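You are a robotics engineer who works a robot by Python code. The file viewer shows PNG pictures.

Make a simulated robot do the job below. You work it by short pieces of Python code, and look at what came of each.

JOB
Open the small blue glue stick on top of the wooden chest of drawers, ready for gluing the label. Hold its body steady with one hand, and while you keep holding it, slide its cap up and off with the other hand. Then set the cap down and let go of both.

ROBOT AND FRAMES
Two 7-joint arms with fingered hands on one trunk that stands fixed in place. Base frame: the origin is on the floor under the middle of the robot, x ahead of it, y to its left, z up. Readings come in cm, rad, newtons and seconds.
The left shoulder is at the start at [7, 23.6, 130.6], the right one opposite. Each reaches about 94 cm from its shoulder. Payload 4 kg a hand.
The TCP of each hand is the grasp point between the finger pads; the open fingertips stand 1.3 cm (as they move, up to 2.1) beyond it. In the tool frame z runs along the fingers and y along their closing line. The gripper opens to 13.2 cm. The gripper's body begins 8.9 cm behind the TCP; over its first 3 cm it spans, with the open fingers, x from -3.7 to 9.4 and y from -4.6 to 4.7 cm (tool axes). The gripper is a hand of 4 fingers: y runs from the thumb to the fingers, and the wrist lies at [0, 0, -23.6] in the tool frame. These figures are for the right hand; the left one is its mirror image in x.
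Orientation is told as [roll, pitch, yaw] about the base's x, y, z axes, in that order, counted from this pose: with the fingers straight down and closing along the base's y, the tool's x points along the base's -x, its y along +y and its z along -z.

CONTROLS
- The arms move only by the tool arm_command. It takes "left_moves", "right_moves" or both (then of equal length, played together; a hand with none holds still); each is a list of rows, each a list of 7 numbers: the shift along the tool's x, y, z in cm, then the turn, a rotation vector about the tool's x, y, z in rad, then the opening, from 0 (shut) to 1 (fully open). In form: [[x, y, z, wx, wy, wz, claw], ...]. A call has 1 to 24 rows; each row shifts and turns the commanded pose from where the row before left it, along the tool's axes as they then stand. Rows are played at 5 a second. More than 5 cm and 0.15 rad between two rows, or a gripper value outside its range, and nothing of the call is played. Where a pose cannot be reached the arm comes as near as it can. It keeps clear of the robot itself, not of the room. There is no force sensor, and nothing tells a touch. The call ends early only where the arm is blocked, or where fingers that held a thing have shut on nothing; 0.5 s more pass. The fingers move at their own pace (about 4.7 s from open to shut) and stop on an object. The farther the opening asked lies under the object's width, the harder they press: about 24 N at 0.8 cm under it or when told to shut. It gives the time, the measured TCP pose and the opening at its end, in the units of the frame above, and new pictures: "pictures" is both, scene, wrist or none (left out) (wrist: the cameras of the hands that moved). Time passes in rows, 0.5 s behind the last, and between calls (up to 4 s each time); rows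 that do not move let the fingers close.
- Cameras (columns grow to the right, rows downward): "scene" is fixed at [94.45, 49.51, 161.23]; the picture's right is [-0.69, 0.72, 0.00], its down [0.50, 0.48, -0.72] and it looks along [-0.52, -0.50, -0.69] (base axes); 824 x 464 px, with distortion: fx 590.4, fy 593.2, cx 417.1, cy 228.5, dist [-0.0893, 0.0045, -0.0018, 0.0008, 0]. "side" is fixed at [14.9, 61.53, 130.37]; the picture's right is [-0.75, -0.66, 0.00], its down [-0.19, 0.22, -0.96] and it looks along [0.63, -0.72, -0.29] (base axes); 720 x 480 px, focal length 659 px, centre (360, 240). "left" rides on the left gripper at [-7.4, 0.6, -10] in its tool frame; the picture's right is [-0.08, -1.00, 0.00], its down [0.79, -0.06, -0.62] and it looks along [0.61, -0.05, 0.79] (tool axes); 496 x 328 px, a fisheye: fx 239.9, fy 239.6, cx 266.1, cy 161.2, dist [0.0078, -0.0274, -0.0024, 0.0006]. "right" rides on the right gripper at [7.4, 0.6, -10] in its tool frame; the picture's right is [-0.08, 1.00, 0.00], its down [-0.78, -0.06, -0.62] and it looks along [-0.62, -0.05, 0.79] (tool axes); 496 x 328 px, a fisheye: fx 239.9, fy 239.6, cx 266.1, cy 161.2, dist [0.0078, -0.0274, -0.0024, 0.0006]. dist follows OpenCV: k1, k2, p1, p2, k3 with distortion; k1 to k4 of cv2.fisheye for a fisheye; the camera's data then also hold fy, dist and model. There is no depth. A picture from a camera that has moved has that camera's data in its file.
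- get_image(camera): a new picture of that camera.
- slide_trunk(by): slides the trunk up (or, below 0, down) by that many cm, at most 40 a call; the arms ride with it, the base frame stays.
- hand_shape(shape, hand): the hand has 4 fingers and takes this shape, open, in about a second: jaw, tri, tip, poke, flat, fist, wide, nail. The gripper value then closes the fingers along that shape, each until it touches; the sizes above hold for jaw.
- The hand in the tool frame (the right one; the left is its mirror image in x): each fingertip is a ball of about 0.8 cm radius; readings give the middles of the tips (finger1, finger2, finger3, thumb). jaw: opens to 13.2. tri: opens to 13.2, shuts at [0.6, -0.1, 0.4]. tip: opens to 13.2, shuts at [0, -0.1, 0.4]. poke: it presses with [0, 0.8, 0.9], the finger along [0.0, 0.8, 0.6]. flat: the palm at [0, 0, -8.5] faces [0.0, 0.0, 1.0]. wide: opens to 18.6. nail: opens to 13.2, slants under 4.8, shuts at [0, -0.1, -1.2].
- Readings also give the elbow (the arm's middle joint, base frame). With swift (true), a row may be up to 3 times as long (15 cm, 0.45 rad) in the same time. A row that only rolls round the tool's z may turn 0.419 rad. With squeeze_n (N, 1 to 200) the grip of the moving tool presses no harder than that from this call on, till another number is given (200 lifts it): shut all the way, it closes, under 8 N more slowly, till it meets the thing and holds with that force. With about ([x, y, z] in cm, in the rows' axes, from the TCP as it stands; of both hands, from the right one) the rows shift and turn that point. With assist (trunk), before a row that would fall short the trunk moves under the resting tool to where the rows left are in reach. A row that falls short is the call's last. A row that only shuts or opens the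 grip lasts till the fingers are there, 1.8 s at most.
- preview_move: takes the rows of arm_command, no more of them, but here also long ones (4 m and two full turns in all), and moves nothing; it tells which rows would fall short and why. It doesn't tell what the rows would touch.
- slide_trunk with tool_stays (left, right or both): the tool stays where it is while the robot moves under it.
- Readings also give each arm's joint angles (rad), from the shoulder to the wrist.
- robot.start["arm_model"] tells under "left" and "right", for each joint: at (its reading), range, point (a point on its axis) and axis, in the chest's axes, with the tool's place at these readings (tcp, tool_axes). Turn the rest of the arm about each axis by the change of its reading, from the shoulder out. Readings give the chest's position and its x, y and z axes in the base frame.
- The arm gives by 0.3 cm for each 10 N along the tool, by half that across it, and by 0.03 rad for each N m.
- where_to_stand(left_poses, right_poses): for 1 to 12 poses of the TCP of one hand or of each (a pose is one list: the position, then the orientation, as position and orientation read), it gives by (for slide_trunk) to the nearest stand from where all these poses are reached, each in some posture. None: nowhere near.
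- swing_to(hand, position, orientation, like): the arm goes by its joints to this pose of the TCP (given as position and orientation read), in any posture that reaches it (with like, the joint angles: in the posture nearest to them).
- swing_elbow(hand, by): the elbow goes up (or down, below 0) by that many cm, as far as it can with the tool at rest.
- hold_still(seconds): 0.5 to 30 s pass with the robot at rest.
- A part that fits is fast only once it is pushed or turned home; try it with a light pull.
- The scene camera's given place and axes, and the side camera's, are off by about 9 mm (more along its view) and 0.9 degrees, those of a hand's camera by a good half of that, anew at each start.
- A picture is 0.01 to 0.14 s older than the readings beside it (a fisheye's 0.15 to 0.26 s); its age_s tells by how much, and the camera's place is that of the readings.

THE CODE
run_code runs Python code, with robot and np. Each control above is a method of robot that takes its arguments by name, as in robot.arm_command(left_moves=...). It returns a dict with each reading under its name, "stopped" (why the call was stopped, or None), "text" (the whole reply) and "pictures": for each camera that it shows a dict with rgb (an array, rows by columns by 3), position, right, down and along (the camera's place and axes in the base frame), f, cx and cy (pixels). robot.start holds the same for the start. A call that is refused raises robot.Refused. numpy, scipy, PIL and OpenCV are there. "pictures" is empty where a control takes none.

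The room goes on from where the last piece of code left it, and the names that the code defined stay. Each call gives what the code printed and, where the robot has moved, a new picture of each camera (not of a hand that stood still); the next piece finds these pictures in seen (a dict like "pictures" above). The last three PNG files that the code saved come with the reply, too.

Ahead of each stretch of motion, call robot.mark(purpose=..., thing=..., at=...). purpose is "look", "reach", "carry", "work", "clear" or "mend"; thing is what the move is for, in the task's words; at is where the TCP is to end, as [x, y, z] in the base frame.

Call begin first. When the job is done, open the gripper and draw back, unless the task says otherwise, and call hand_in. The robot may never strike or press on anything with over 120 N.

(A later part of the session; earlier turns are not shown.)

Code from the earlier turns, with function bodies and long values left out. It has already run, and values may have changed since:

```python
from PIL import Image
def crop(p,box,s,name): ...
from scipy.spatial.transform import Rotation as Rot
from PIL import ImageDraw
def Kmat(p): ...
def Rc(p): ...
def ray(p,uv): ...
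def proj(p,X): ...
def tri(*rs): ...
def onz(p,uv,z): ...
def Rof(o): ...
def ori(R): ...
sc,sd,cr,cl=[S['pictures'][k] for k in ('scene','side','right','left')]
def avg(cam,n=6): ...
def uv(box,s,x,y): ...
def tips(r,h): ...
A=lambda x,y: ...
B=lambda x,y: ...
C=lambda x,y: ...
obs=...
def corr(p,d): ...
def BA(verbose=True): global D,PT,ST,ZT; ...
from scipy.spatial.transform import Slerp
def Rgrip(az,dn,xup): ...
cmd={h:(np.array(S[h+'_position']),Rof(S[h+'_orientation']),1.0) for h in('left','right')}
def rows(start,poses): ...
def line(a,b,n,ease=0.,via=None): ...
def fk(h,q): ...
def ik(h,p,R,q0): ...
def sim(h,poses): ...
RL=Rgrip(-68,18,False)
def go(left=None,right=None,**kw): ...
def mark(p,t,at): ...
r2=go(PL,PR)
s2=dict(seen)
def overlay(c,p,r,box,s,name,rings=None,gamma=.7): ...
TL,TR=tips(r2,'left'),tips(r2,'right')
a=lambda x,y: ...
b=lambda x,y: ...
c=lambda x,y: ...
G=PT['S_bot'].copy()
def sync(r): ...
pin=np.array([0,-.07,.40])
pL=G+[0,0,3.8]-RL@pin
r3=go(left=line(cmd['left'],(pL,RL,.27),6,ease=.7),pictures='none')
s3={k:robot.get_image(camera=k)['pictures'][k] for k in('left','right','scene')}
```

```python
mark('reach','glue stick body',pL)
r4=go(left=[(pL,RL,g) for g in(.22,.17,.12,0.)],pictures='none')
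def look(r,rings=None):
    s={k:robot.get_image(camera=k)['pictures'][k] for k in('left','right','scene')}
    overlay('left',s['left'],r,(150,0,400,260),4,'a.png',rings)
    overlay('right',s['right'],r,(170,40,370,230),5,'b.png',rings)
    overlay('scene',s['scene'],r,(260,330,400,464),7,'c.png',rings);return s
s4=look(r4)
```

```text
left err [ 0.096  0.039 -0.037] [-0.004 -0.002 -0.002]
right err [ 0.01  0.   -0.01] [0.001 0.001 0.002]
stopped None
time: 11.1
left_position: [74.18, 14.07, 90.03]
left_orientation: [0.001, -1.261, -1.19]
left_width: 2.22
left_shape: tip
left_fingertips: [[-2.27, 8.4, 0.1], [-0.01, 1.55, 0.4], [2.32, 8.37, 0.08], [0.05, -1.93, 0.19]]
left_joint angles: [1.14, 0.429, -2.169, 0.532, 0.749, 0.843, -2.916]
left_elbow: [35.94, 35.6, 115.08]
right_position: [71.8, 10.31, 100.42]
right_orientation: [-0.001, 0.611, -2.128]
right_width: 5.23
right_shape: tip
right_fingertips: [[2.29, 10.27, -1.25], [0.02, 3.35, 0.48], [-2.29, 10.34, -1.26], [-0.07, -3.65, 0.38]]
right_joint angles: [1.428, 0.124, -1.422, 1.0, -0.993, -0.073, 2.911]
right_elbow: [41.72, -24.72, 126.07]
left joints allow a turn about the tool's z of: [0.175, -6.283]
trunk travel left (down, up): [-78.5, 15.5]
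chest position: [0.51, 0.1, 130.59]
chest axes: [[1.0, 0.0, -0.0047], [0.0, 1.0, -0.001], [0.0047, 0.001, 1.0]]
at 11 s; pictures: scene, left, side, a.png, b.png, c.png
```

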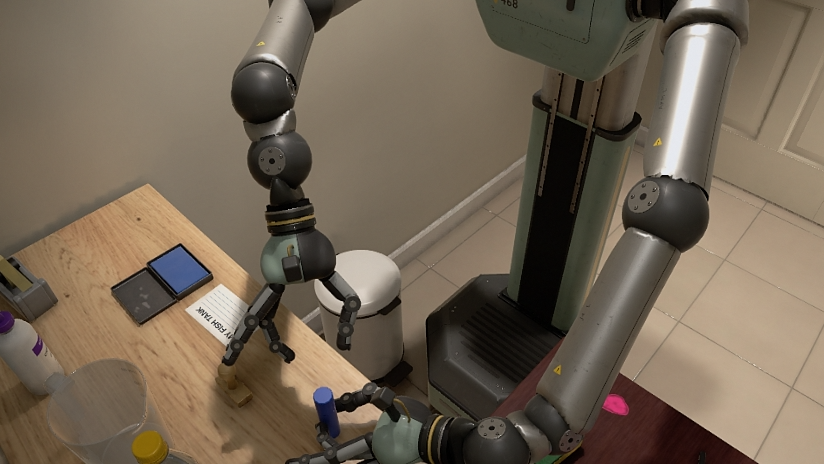

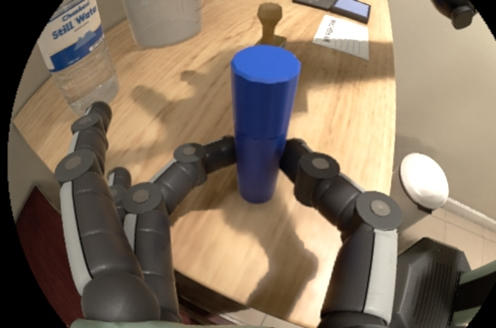

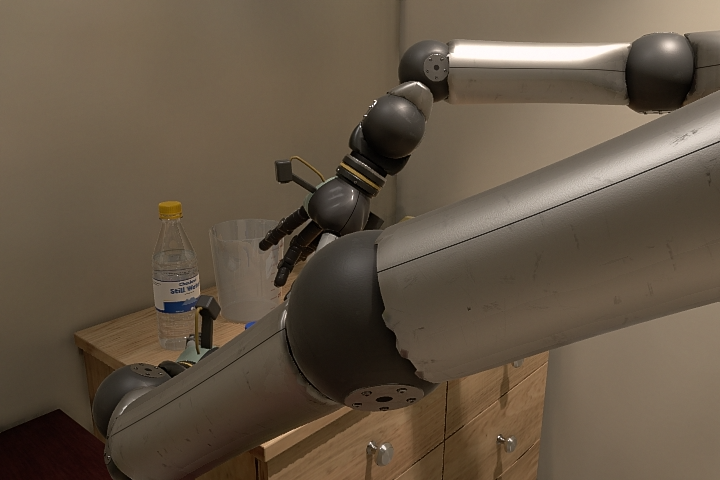

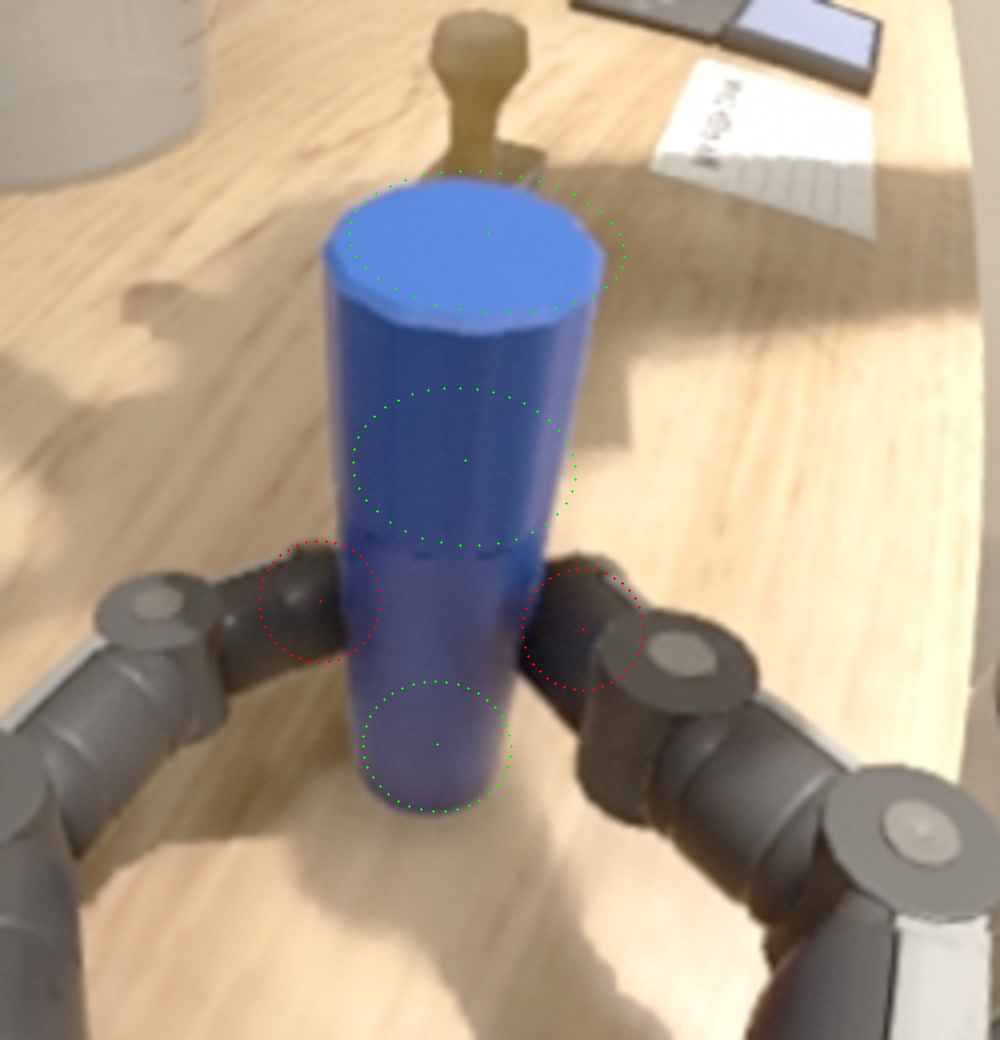

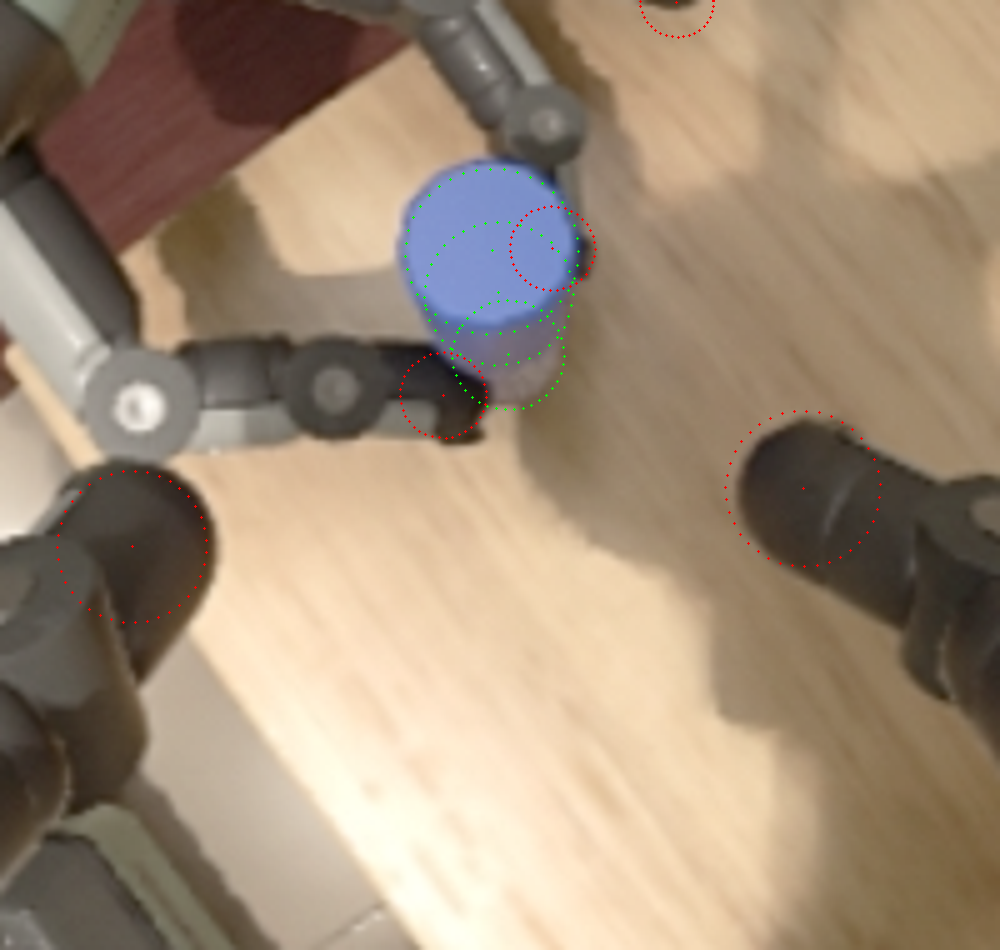

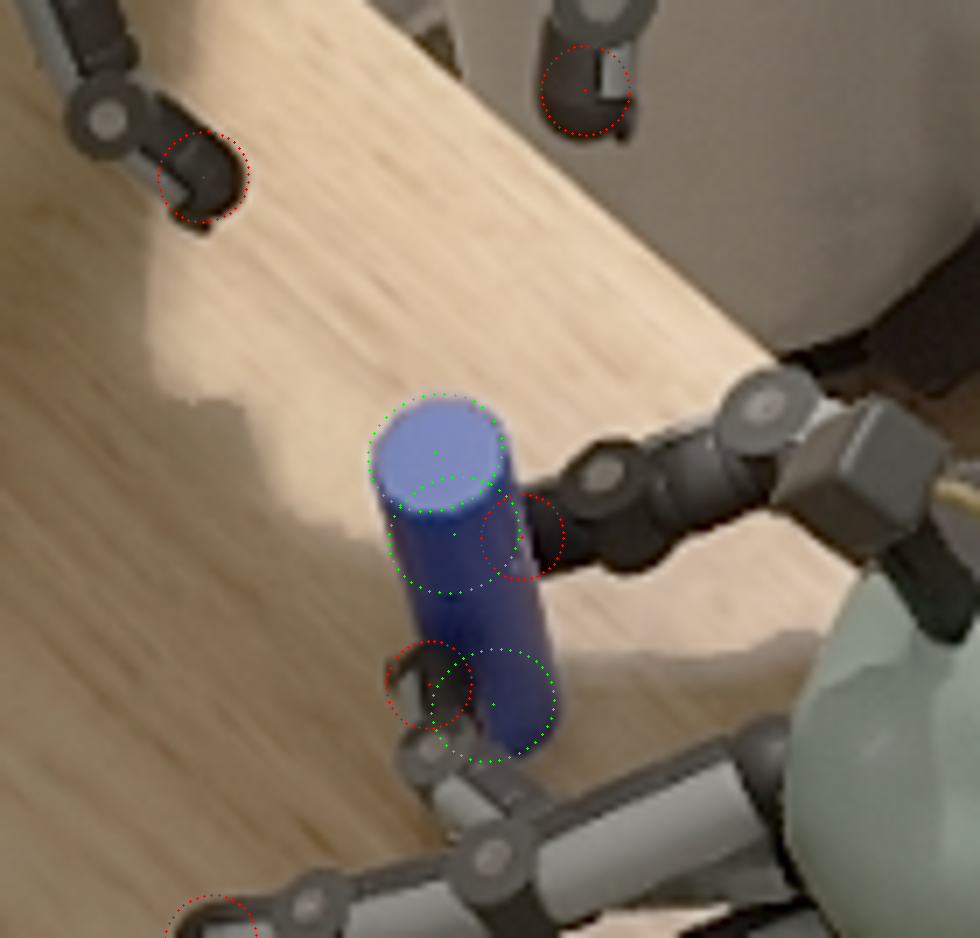

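```python
ztop=PT['S_top'][2]
T1=onz(corr(s4['right'],D['right']),uv((170,40),5,487,243),ztop);T2=onz(corr(s4['scene'],D['scene']),uv((260,330),7,442,455),ztop);print(T1,T2)
TOP=T1
RR2=Rot.from_rotvec(-np.radians(4)*np.array([np.cos(np.radians(58)),np.sin(np.radians(58)),0])).as_matrix()@Rgrip(58,56,True)
pinR=np.array([0,-.09,.33])
pR=TOP-[0,0,1.1]-RR2@pinR
cmd['right']=(np.array(r4['right_position']),cmd['right'][1],cmd['right'][2])
P=line(cmd['right'],(pR,RR2,.28),8,ease=.7)
pv=robot.preview_move(right_moves=rows(cmd['right'],P+[(pR+[0,0,4.5],RR2,.28),(np.array([70.5,7,pR[2]+3]),RR2,.28),(np.array([70,6,ZT+2]),RR2,.28)]));print(pv['text'])
if pv['text'].startswith('every row'):
    mark('reach','glue stick cap',pR);r5=go(right=P,pictures='none')
    s5=look(r5,[TOP,TOP-[0,0,1.1],TOP-[0,0,2.9]]);print((tips(r5,'right')-TOP)@Rgrip(58,0,True))
```

```text
[74.17 13.78 95.57] [74.12 13.79 95.57]
every row is in reach
right fingertips at the last pose, as now bent (base frame): [[79.3, 1.7, 91.1], [73.1, 4.4, 88.0], [77.5, -1.6, 88.6], [67.2, 8.1, 87.6]]
left err [ 0.106  0.049 -0.037] [-0.004 -0.002 -0.   ]
right err [-0.002  0.074  0.081] [-0.     0.001  0.004]
stopped None
time: 13.8
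left_position: [74.19, 14.08, 90.03]
left_orientation: [0.003, -1.261, -1.19]
left_width: 2.24
left_shape: tip
left_fingertips: [[-2.37, 7.84, 0.31], [-0.01, 1.55, 0.4], [2.31, 7.81, 0.28], [0.05, -1.93, 0.19]]
left_joint angles: [1.141, 0.431, -2.173, 0.534, 0.749, 0.841, -2.916]
left_elbow: [35.51, 35.87, 115.11]
right_position: [74.13, 13.66, 94.83]
right_orientation: [0.083, 0.591, -2.079]
right_width: 3.85
right_shape: tip
right_fingertips: [[2.34, 9.92, -0.83], [0.02, 2.55, 0.51], [-2.27, 9.84, -0.89], [-0.02, -2.84, 0.25]]
right_joint angles: [1.318, -0.086, -1.3, 0.646, -0.941, -0.197, 2.62]
right_elbow: [40.7, -17.41, 122.61]
right joints allow a turn about the tool's z of: [1.571, -6.283]
trunk travel left (down, up): [-78.5, 15.5]
chest position: [0.52, 0.14, 130.56]
chest axes: [[1.0, 0.0, -0.0047], [0.0, 1.0, -0.0013], [0.0047, 0.0013, 1.0]]
[[ 1.934  9.783  1.393]
 [-0.975  2.601  0.189]
 [-0.591  9.892 -2.464]
 [-1.154 -2.789 -0.011]]
at 14 s; pictures: scene, right, side, a.png, b.png, c.png
```

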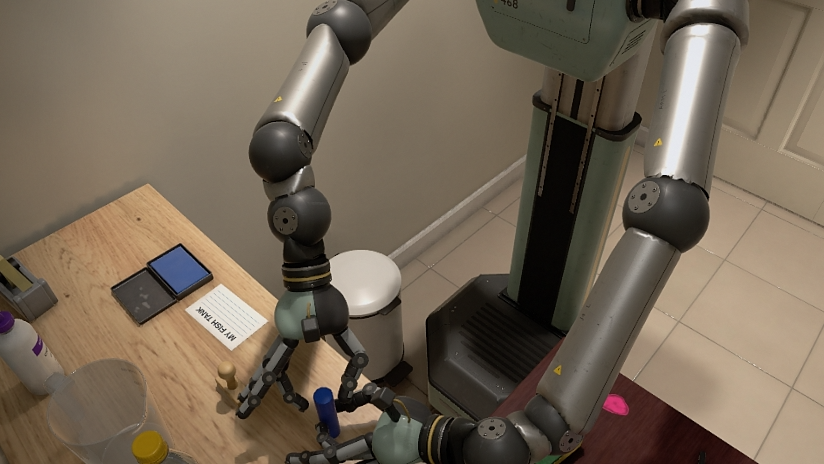

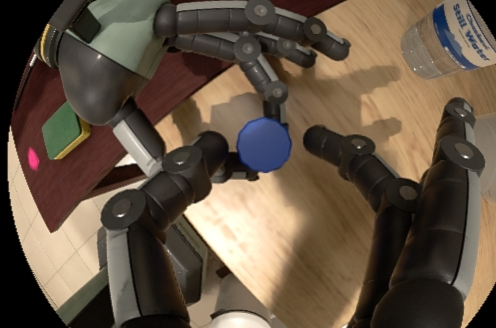

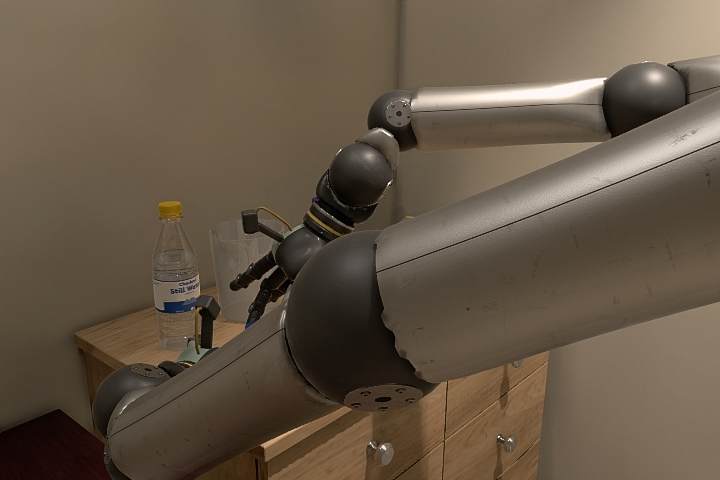

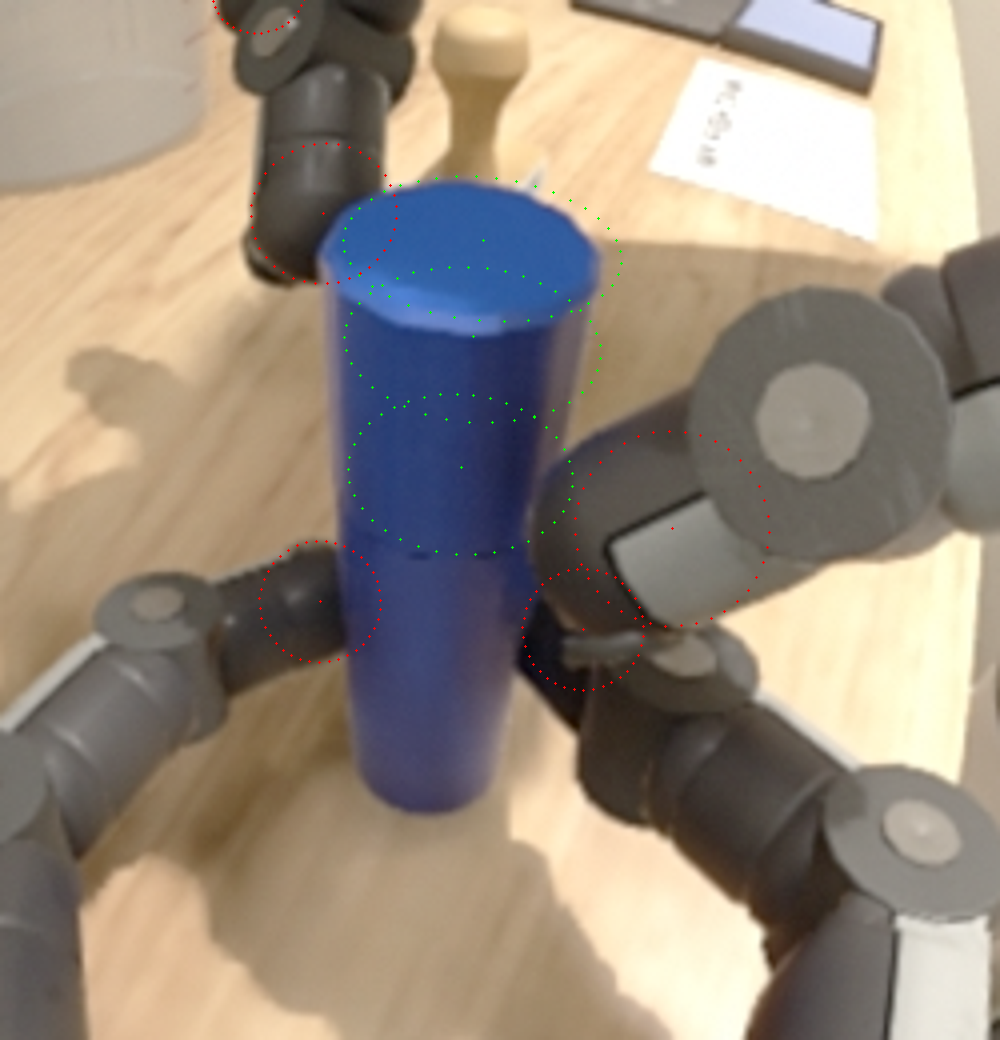

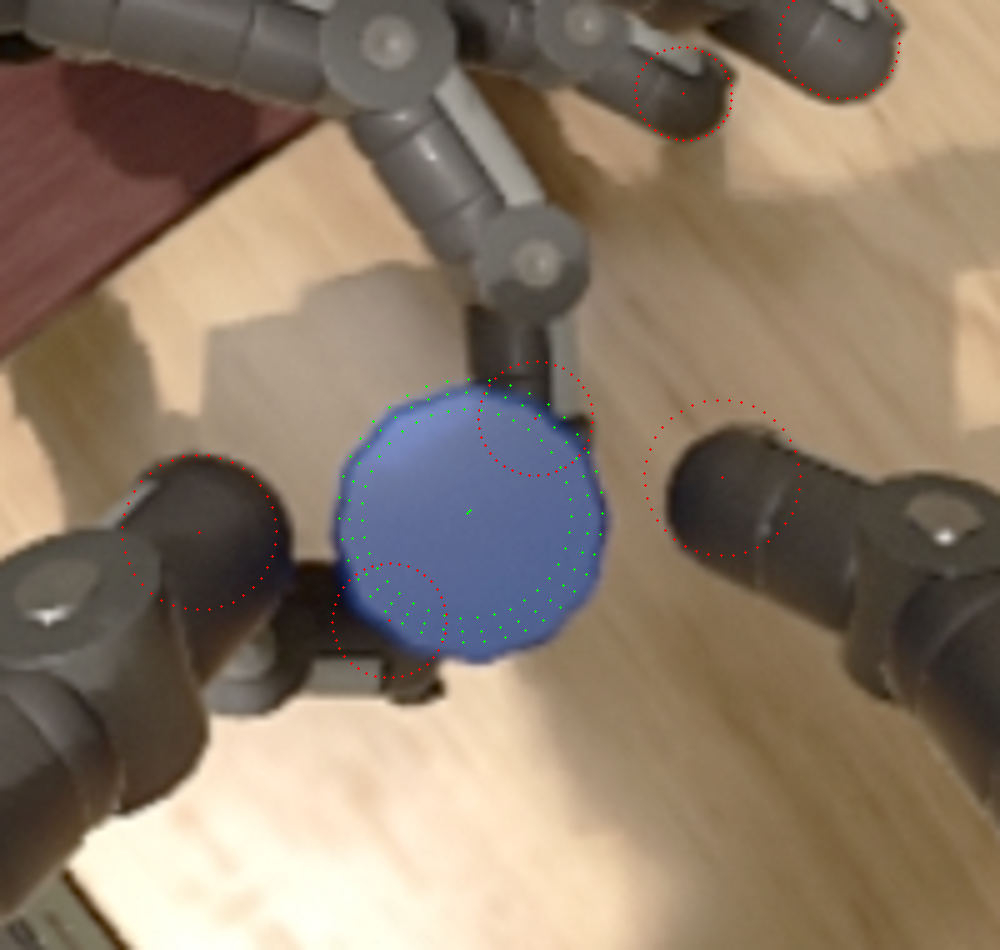

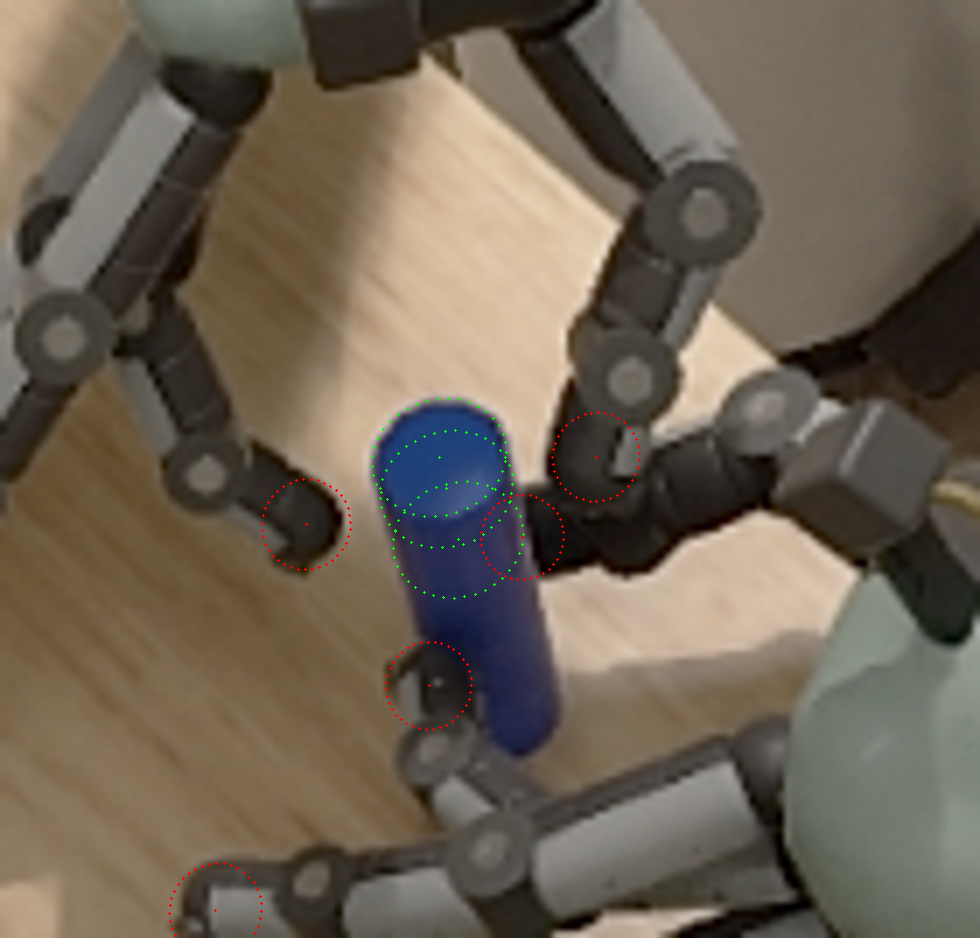

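```python
mark('reach','glue stick cap',pR)
r6=go(right=[(pR,RR2,g) for g in(.22,.17,.12,0.)],pictures='none')
s6=look(r6,[TOP,TOP-[0,0,1.1],TOP-[0,0,2.9]])
```

```text
left err [ 0.106  0.029 -0.027] [-0.002 -0.001 -0.008]
right err [-0.002  0.054  0.031] [-0.002  0.002  0.004]
stopped None
time: 16.3
left_position: [74.19, 14.06, 90.04]
left_orientation: [0.002, -1.259, -1.197]
left_width: 2.23
left_shape: tip
left_fingertips: [[-2.37, 7.84, 0.31], [-0.01, 1.55, 0.4], [2.31, 7.81, 0.28], [0.05, -1.93, 0.19]]
left_joint angles: [1.141, 0.429, -2.173, 0.534, 0.749, 0.841, -2.916]
left_elbow: [35.51, 35.87, 115.11]
right_position: [74.13, 13.64, 94.78]
right_orientation: [0.083, 0.589, -2.079]
right_width: 2.2
right_shape: tip
right_fingertips: [[2.34, 8.38, 0.05], [-0.05, 1.62, 0.44], [-2.31, 8.25, 0.18], [-0.05, -1.74, 0.23]]
right_joint angles: [1.318, -0.087, -1.3, 0.642, -0.941, -0.195, 2.618]
right_elbow: [40.7, -17.41, 122.61]
right joints allow a turn about the tool's z of: [1.571, -6.283]
trunk travel left (down, up): [-78.5, 15.5]
chest position: [0.52, 0.14, 130.56]
chest axes: [[1.0, 0.0, -0.0048], [0.0, 1.0, -0.0013], [0.0048, 0.0013, 1.0]]
at 16 s; pictures: scene, right, side, a.png, b.png, c.png
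```

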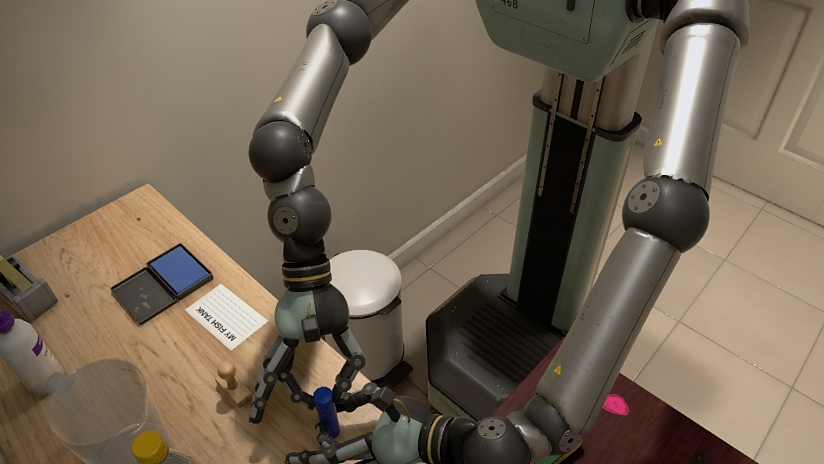

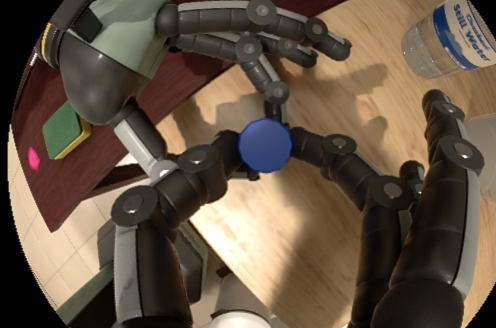

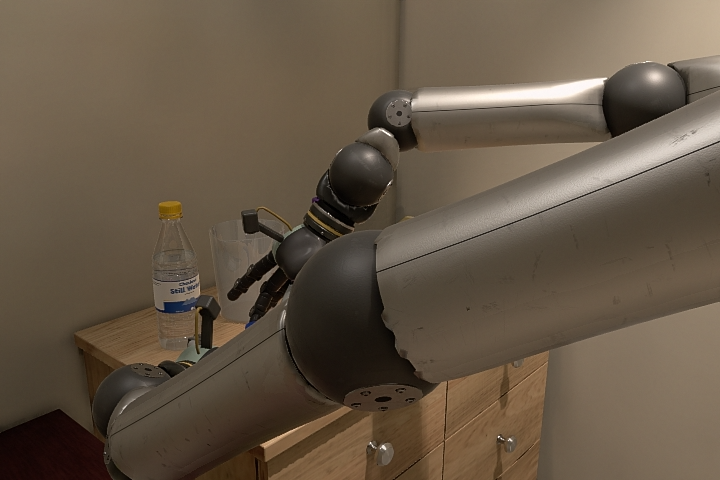

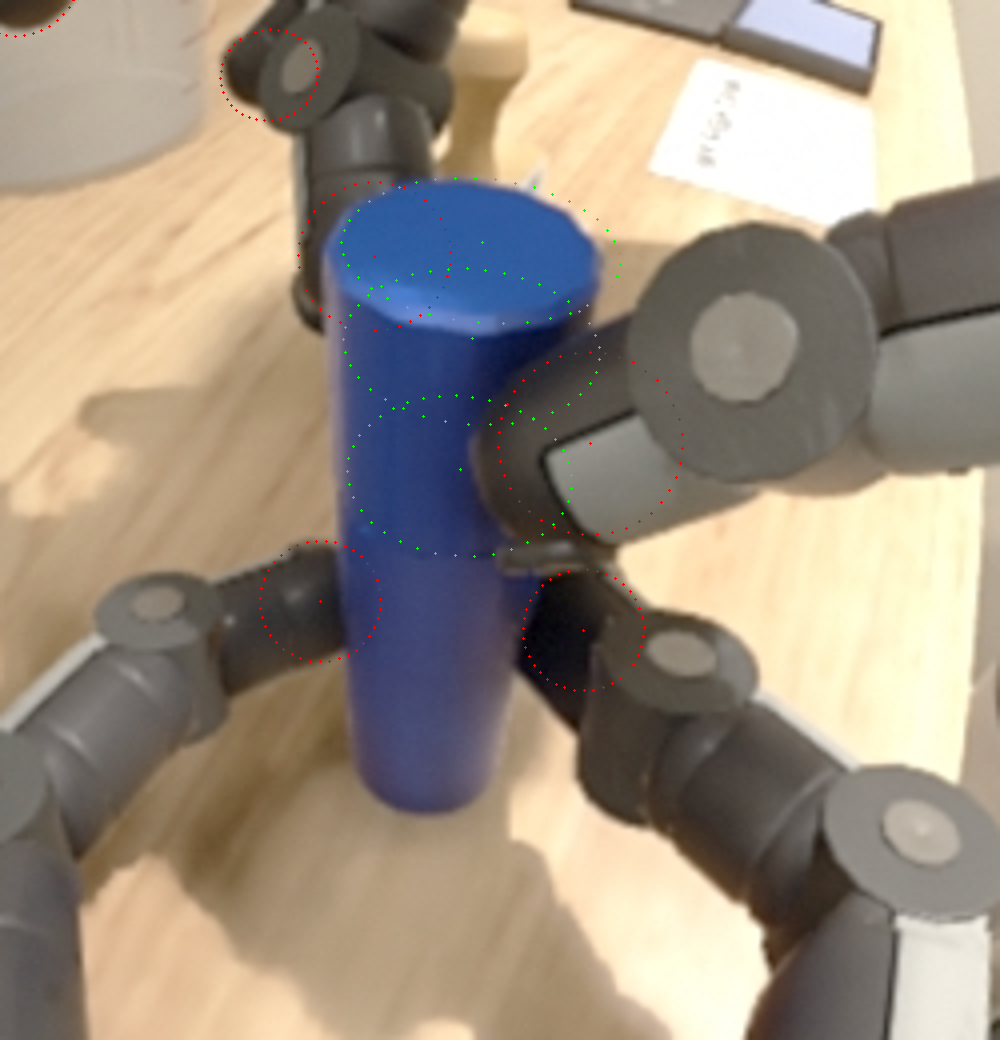

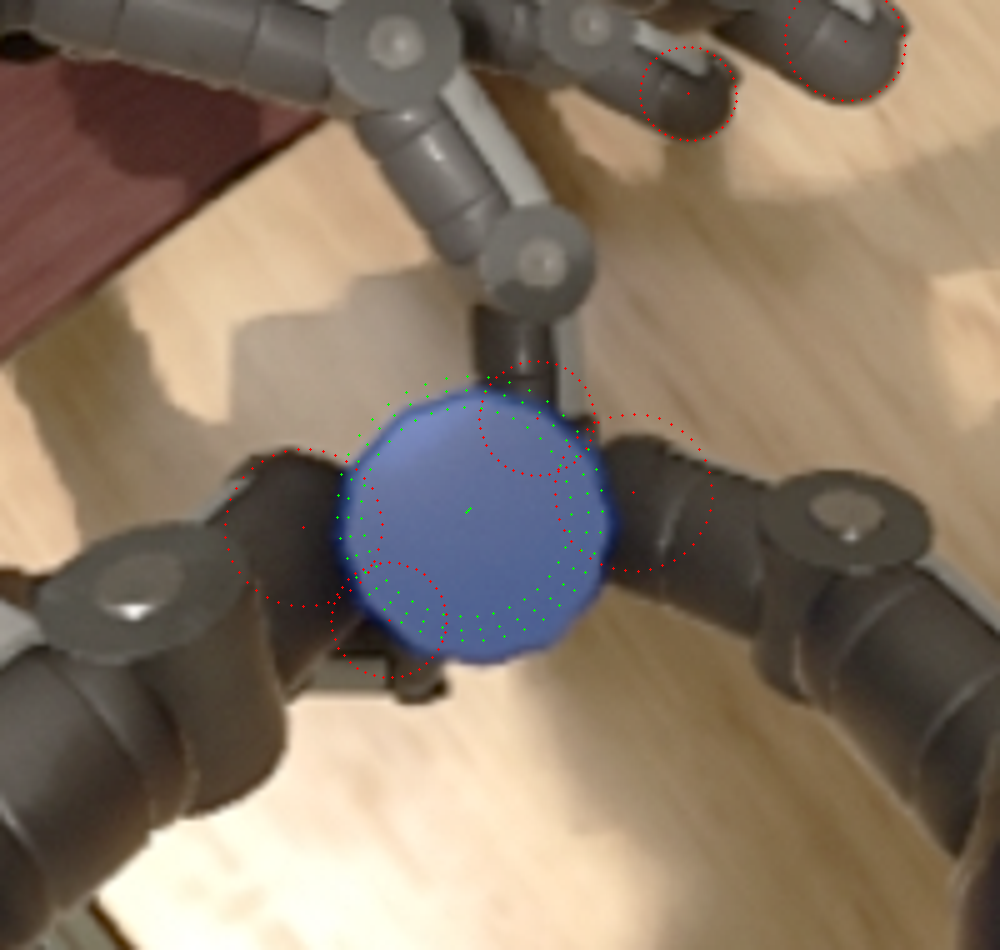

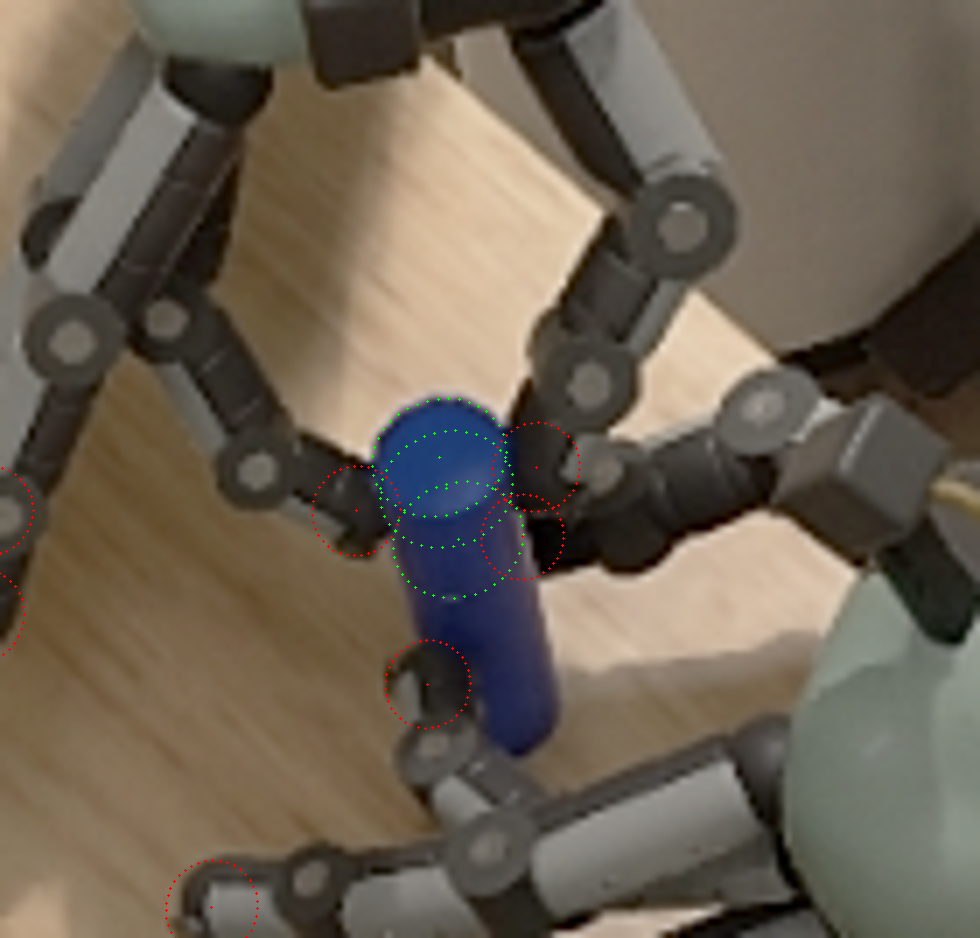

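```python
mark('work','glue stick cap',pR+[0,0,3.8])
r7=go(right=[(pR+[0,0,z],RR2,0.) for z in(.15,.35,.6,.9,1.25,1.65,2.1,2.6,3.1,3.55,3.8)],pictures='none')
s7=look(r7,[G,TOP-[0,0,2.9],TOP+[0,0,.9],TOP+[0,0,3.8]])
```

```text
left err [0.116 0.089 0.013] [-0.002 -0.001 -0.005]
right err [ 0.048 -0.066  0.031] [-0.     0.001  0.004]
stopped None
time: 18.9
left_position: [74.2, 14.12, 90.08]
left_orientation: [-0.001, -1.259, -1.191]
left_width: 2.23
left_shape: tip
left_fingertips: [[-2.37, 7.84, 0.31], [-0.01, 1.55, 0.4], [2.31, 7.81, 0.28], [0.05, -1.93, 0.19]]
left_joint angles: [1.141, 0.431, -2.171, 0.534, 0.749, 0.841, -2.916]
left_elbow: [35.51, 35.87, 115.11]
right_position: [74.18, 13.52, 98.58]
right_orientation: [0.083, 0.591, -2.079]
right_width: 2.11
right_shape: tip
right_fingertips: [[2.33, 7.92, 0.3], [-0.05, 1.62, 0.44], [-2.21, 7.75, 0.4], [-0.05, -1.74, 0.23]]
right_joint angles: [1.361, -0.065, -1.257, 0.705, -1.012, -0.229, 2.662]
right_elbow: [40.67, -18.22, 124.12]
right joints allow a turn about the tool's z of: [1.396, -6.283]
trunk travel left (down, up): [-78.5, 15.5]
chest position: [0.53, 0.14, 130.56]
chest axes: [[1.0, 0.0, -0.0048], [0.0, 1.0, -0.0013], [0.0048, 0.0013, 1.0]]
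at 19 s; pictures: scene, right, side, a.png, b.png, c.png
```

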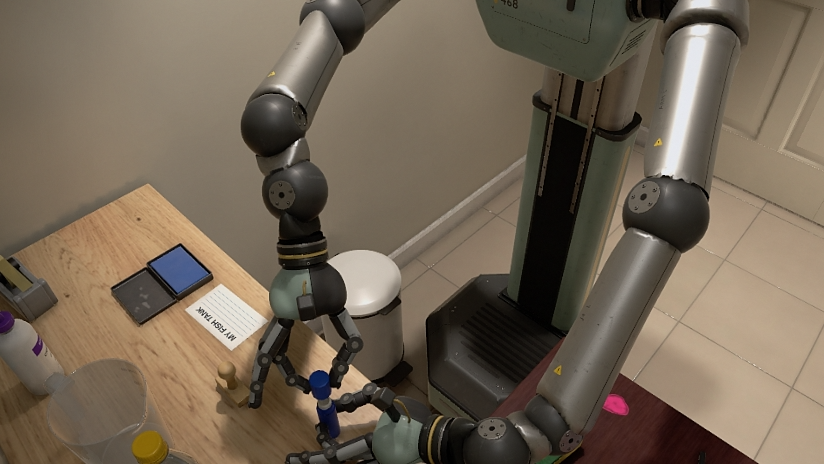

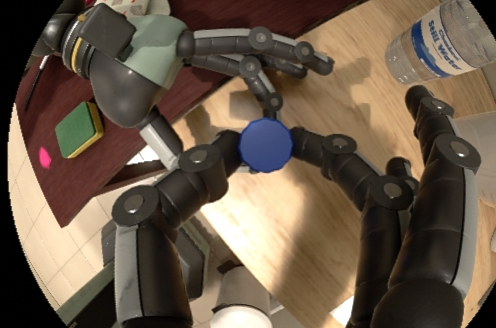

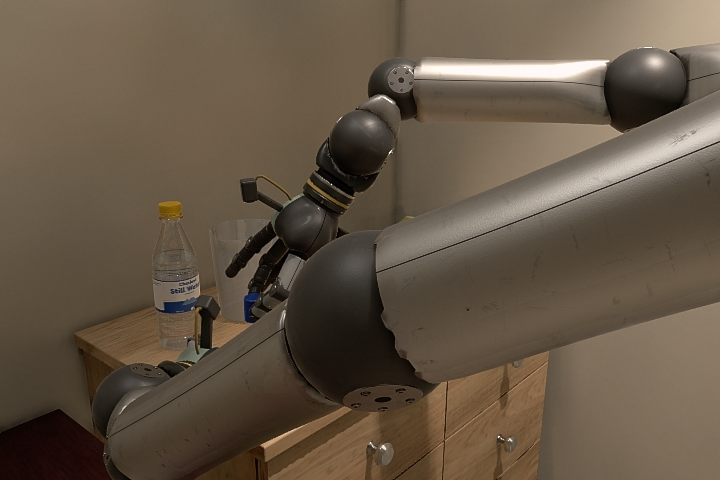

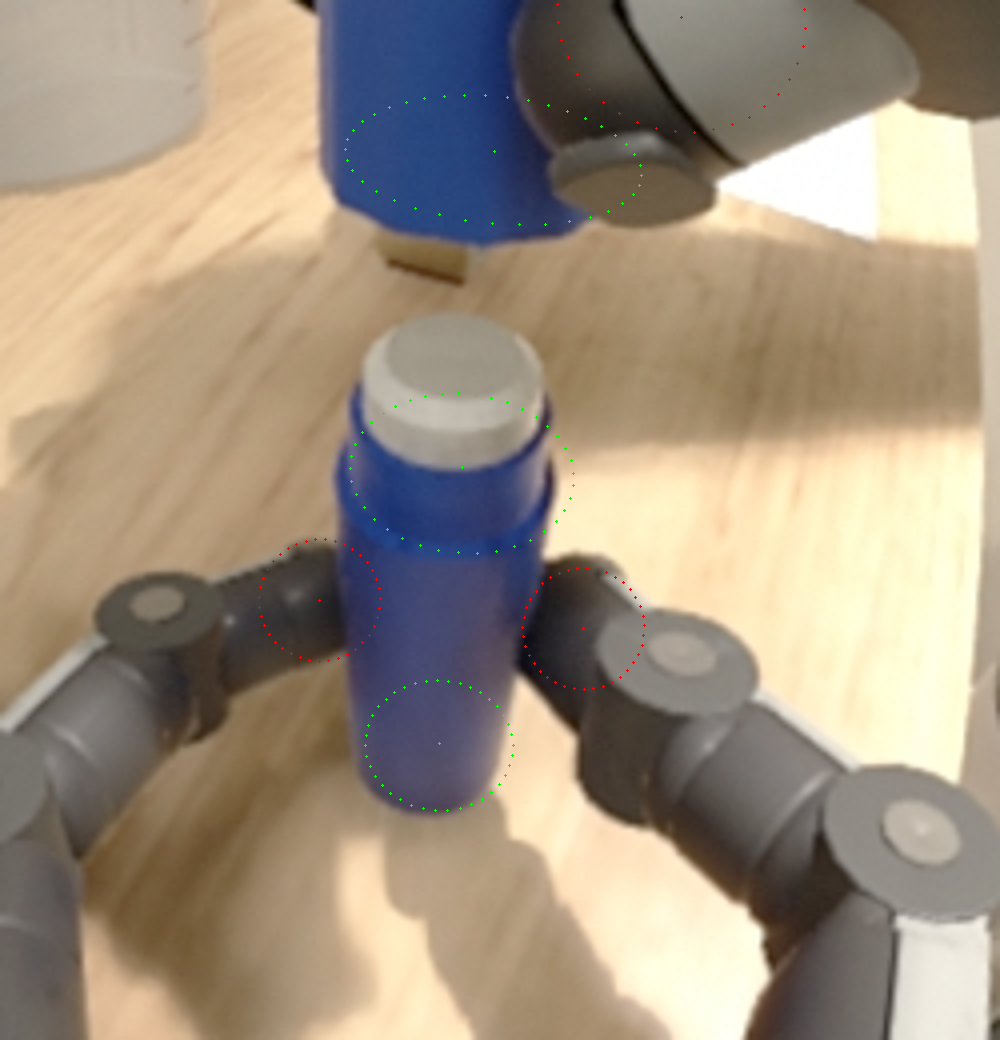

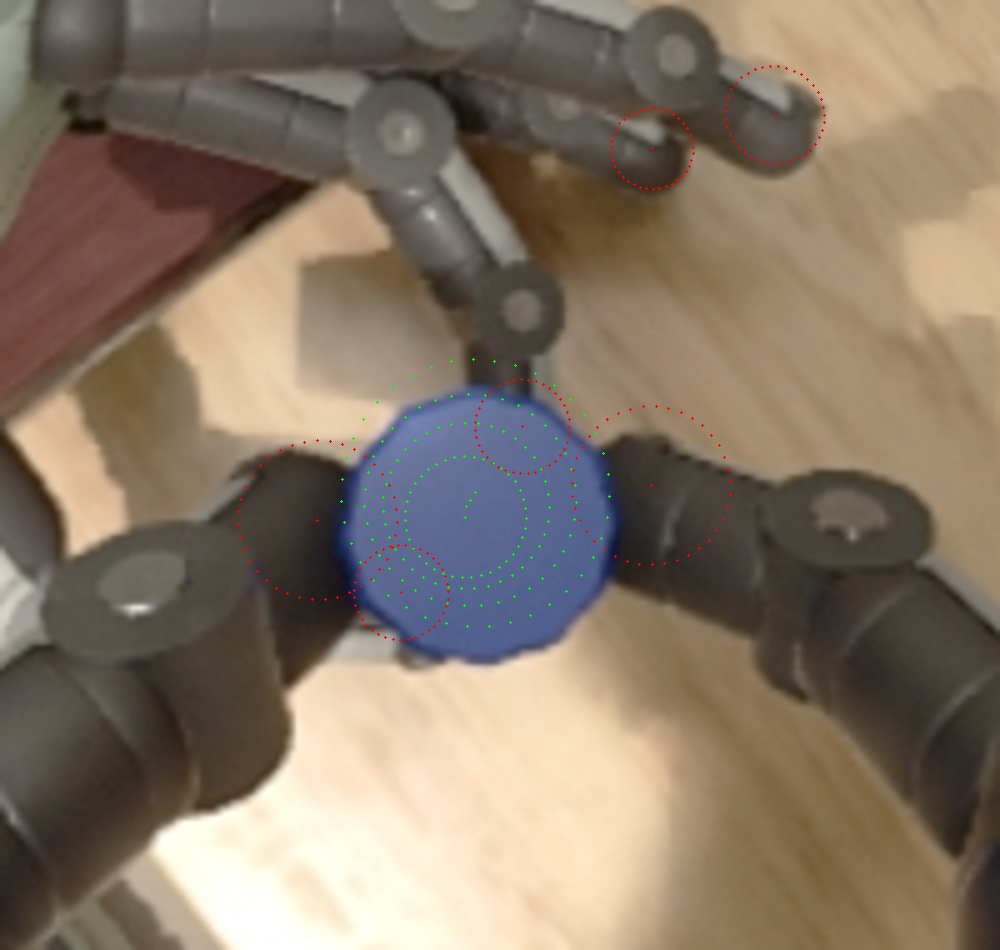

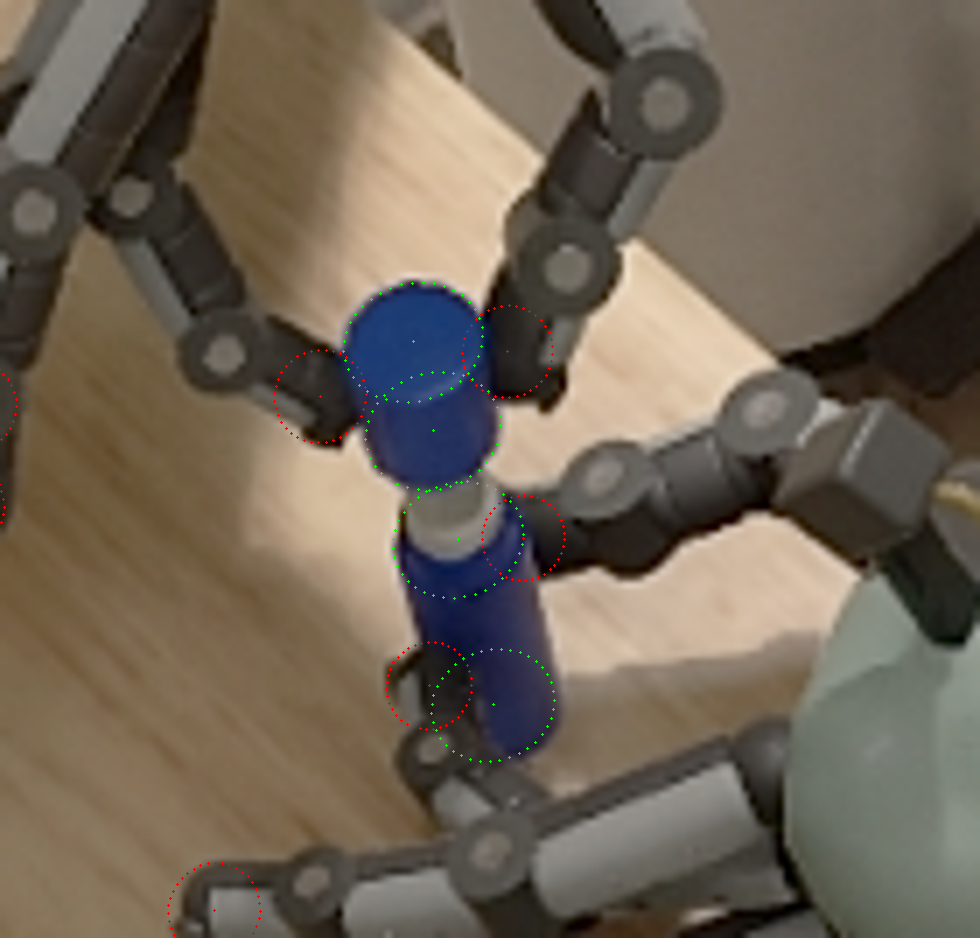

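```python
az=86
RR3=Rot.from_rotvec(-np.radians(6)*np.array([np.cos(np.radians(az)),np.sin(np.radians(az)),0])).as_matrix()@Rgrip(az,56,True)
pD=np.array([69.8,7.4,pR[2]-6.5])
def bez(a,b,c1,c2,ts,rt=1.):
    sl=Slerp([0,1],Rot.from_matrix([a[1],b[1]]))
    return [((1-t)**3*a[0]+3*t*(1-t)**2*np.array(c1)+3*t*t*(1-t)*np.array(c2)+t**3*b[0],sl(min(1,t/rt)).as_matrix(),a[2]+(b[2]-a[2])*t) for t in ts]
P=bez(cmd['right'],(pD,RR3,0.),[71.2,9.3,99.2],pD+[0,0,8],[.05,.13,.23,.34,.45,.56,.66,.75,.83,.89,.94,.97,.988,1.],rt=.83)
sc2=corr(sc,D['scene']);print('stamp base corners',[onz(sc2,A(*u),ZT+1.9) for u in((690,897),(632,937),(543,833))])
for p,R,g in P[::2]+[P[-1]]: print(p,p+R@[-2.25,7.8,.4],p+R@[-2.3,10.3,-1.2],p+R@[-2.3,6.5,-4.5])
pv=robot.preview_move(right_moves=rows(cmd['right'],P+[(pD+[0,-1,4],RR3,0),(pD+[-5,-8,16],RR3,0)]));print(pv['text'])
if pv['text'].startswith('every row'):
    mark('carry','glue stick cap',pD);r8=go(right=P,pictures='none')
    CB=np.array(r8['right_position'])+RR3@pinR;CB[2]=ZT
    s8=look(r8,[G,TOP-[0,0,2.9],CB,CB+[0,0,2.9]])
```

```text
stamp base corners [array([78.77,  2.24, 88.04]), array([81.17,  2.09, 88.04]), array([81.02, -3.87, 88.04])]
[73.704 12.961 98.62 ] [79.69   7.56  97.593] [81.289  5.54  99.068] [ 76.916   5.958 101.523]
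[72.351 11.001 98.409] [78.882  6.262 97.44 ] [80.675  4.425 98.931] [ 76.264   4.383 101.354]
[71.092  9.205 97.108] [78.19   5.347 96.212] [80.192  3.76  97.725] [ 75.801   3.154 100.11 ]
[70.291  8.078 94.715] [77.817  5.122 93.891] [79.986  3.798 95.426] [75.683  2.661 97.775]
[69.922  7.567 91.899] [77.712  5.377 91.133] [79.991  4.279 92.685] [75.807  2.722 95.009]
[69.815  7.421 89.635] [77.605  5.23  88.869] [79.884  4.132 90.422] [75.7    2.575 92.746]
[69.801  7.401 88.535] [77.59   5.21  87.769] [79.87   4.113 89.322] [75.686  2.555 91.646]
[69.8    7.4   88.249] [77.59   5.21  87.483] [79.869  4.112 89.036] [75.685  2.555 91.36 ]
every row is in reach
right fingertips at the last pose, as now bent (base frame): [[72.8, 0.9, 106.1], [66.5, -0.5, 104.1], [72.7, -2.8, 103.4], [63.1, -0.4, 103.9]]
left err [0.116 0.079 0.013] [-0.002 -0.001 -0.003]
right err [ 0.13  -0.03  -0.199] [-0.005  0.002 -0.003]
stopped None
time: 21.9
left_position: [74.2, 14.11, 90.08]
left_orientation: [0.001, -1.259, -1.191]
left_width: 2.2
left_shape: tip
left_fingertips: [[-2.37, 7.84, 0.31], [0.1, 1.48, 0.36], [2.31, 7.81, 0.28], [0.05, -1.93, 0.19]]
left_joint angles: [1.141, 0.431, -2.171, 0.534, 0.749, 0.843, -2.916]
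left_elbow: [35.79, 35.78, 115.32]
right_position: [69.93, 7.37, 88.05]
right_orientation: [0.124, 0.585, -1.574]
right_width: 2.11
right_shape: tip
right_fingertips: [[2.33, 7.76, 0.44], [-0.05, 1.62, 0.44], [-2.21, 7.75, 0.4], [-0.05, -1.74, 0.23]]
right_joint angles: [1.251, 0.031, -1.368, 0.606, -1.012, 0.124, 2.079]
right_elbow: [40.38, -21.52, 120.35]
right joints allow a turn about the tool's z of: [2.094, -6.109]
trunk travel left (down, up): [-78.5, 15.5]
chest position: [0.52, 0.1, 130.56]
chest axes: [[1.0, 0.0, -0.0048], [0.0, 1.0, -0.001], [0.0048, 0.001, 1.0]]
at 22 s; pictures: scene, right, side, a.png, b.png, c.png
```

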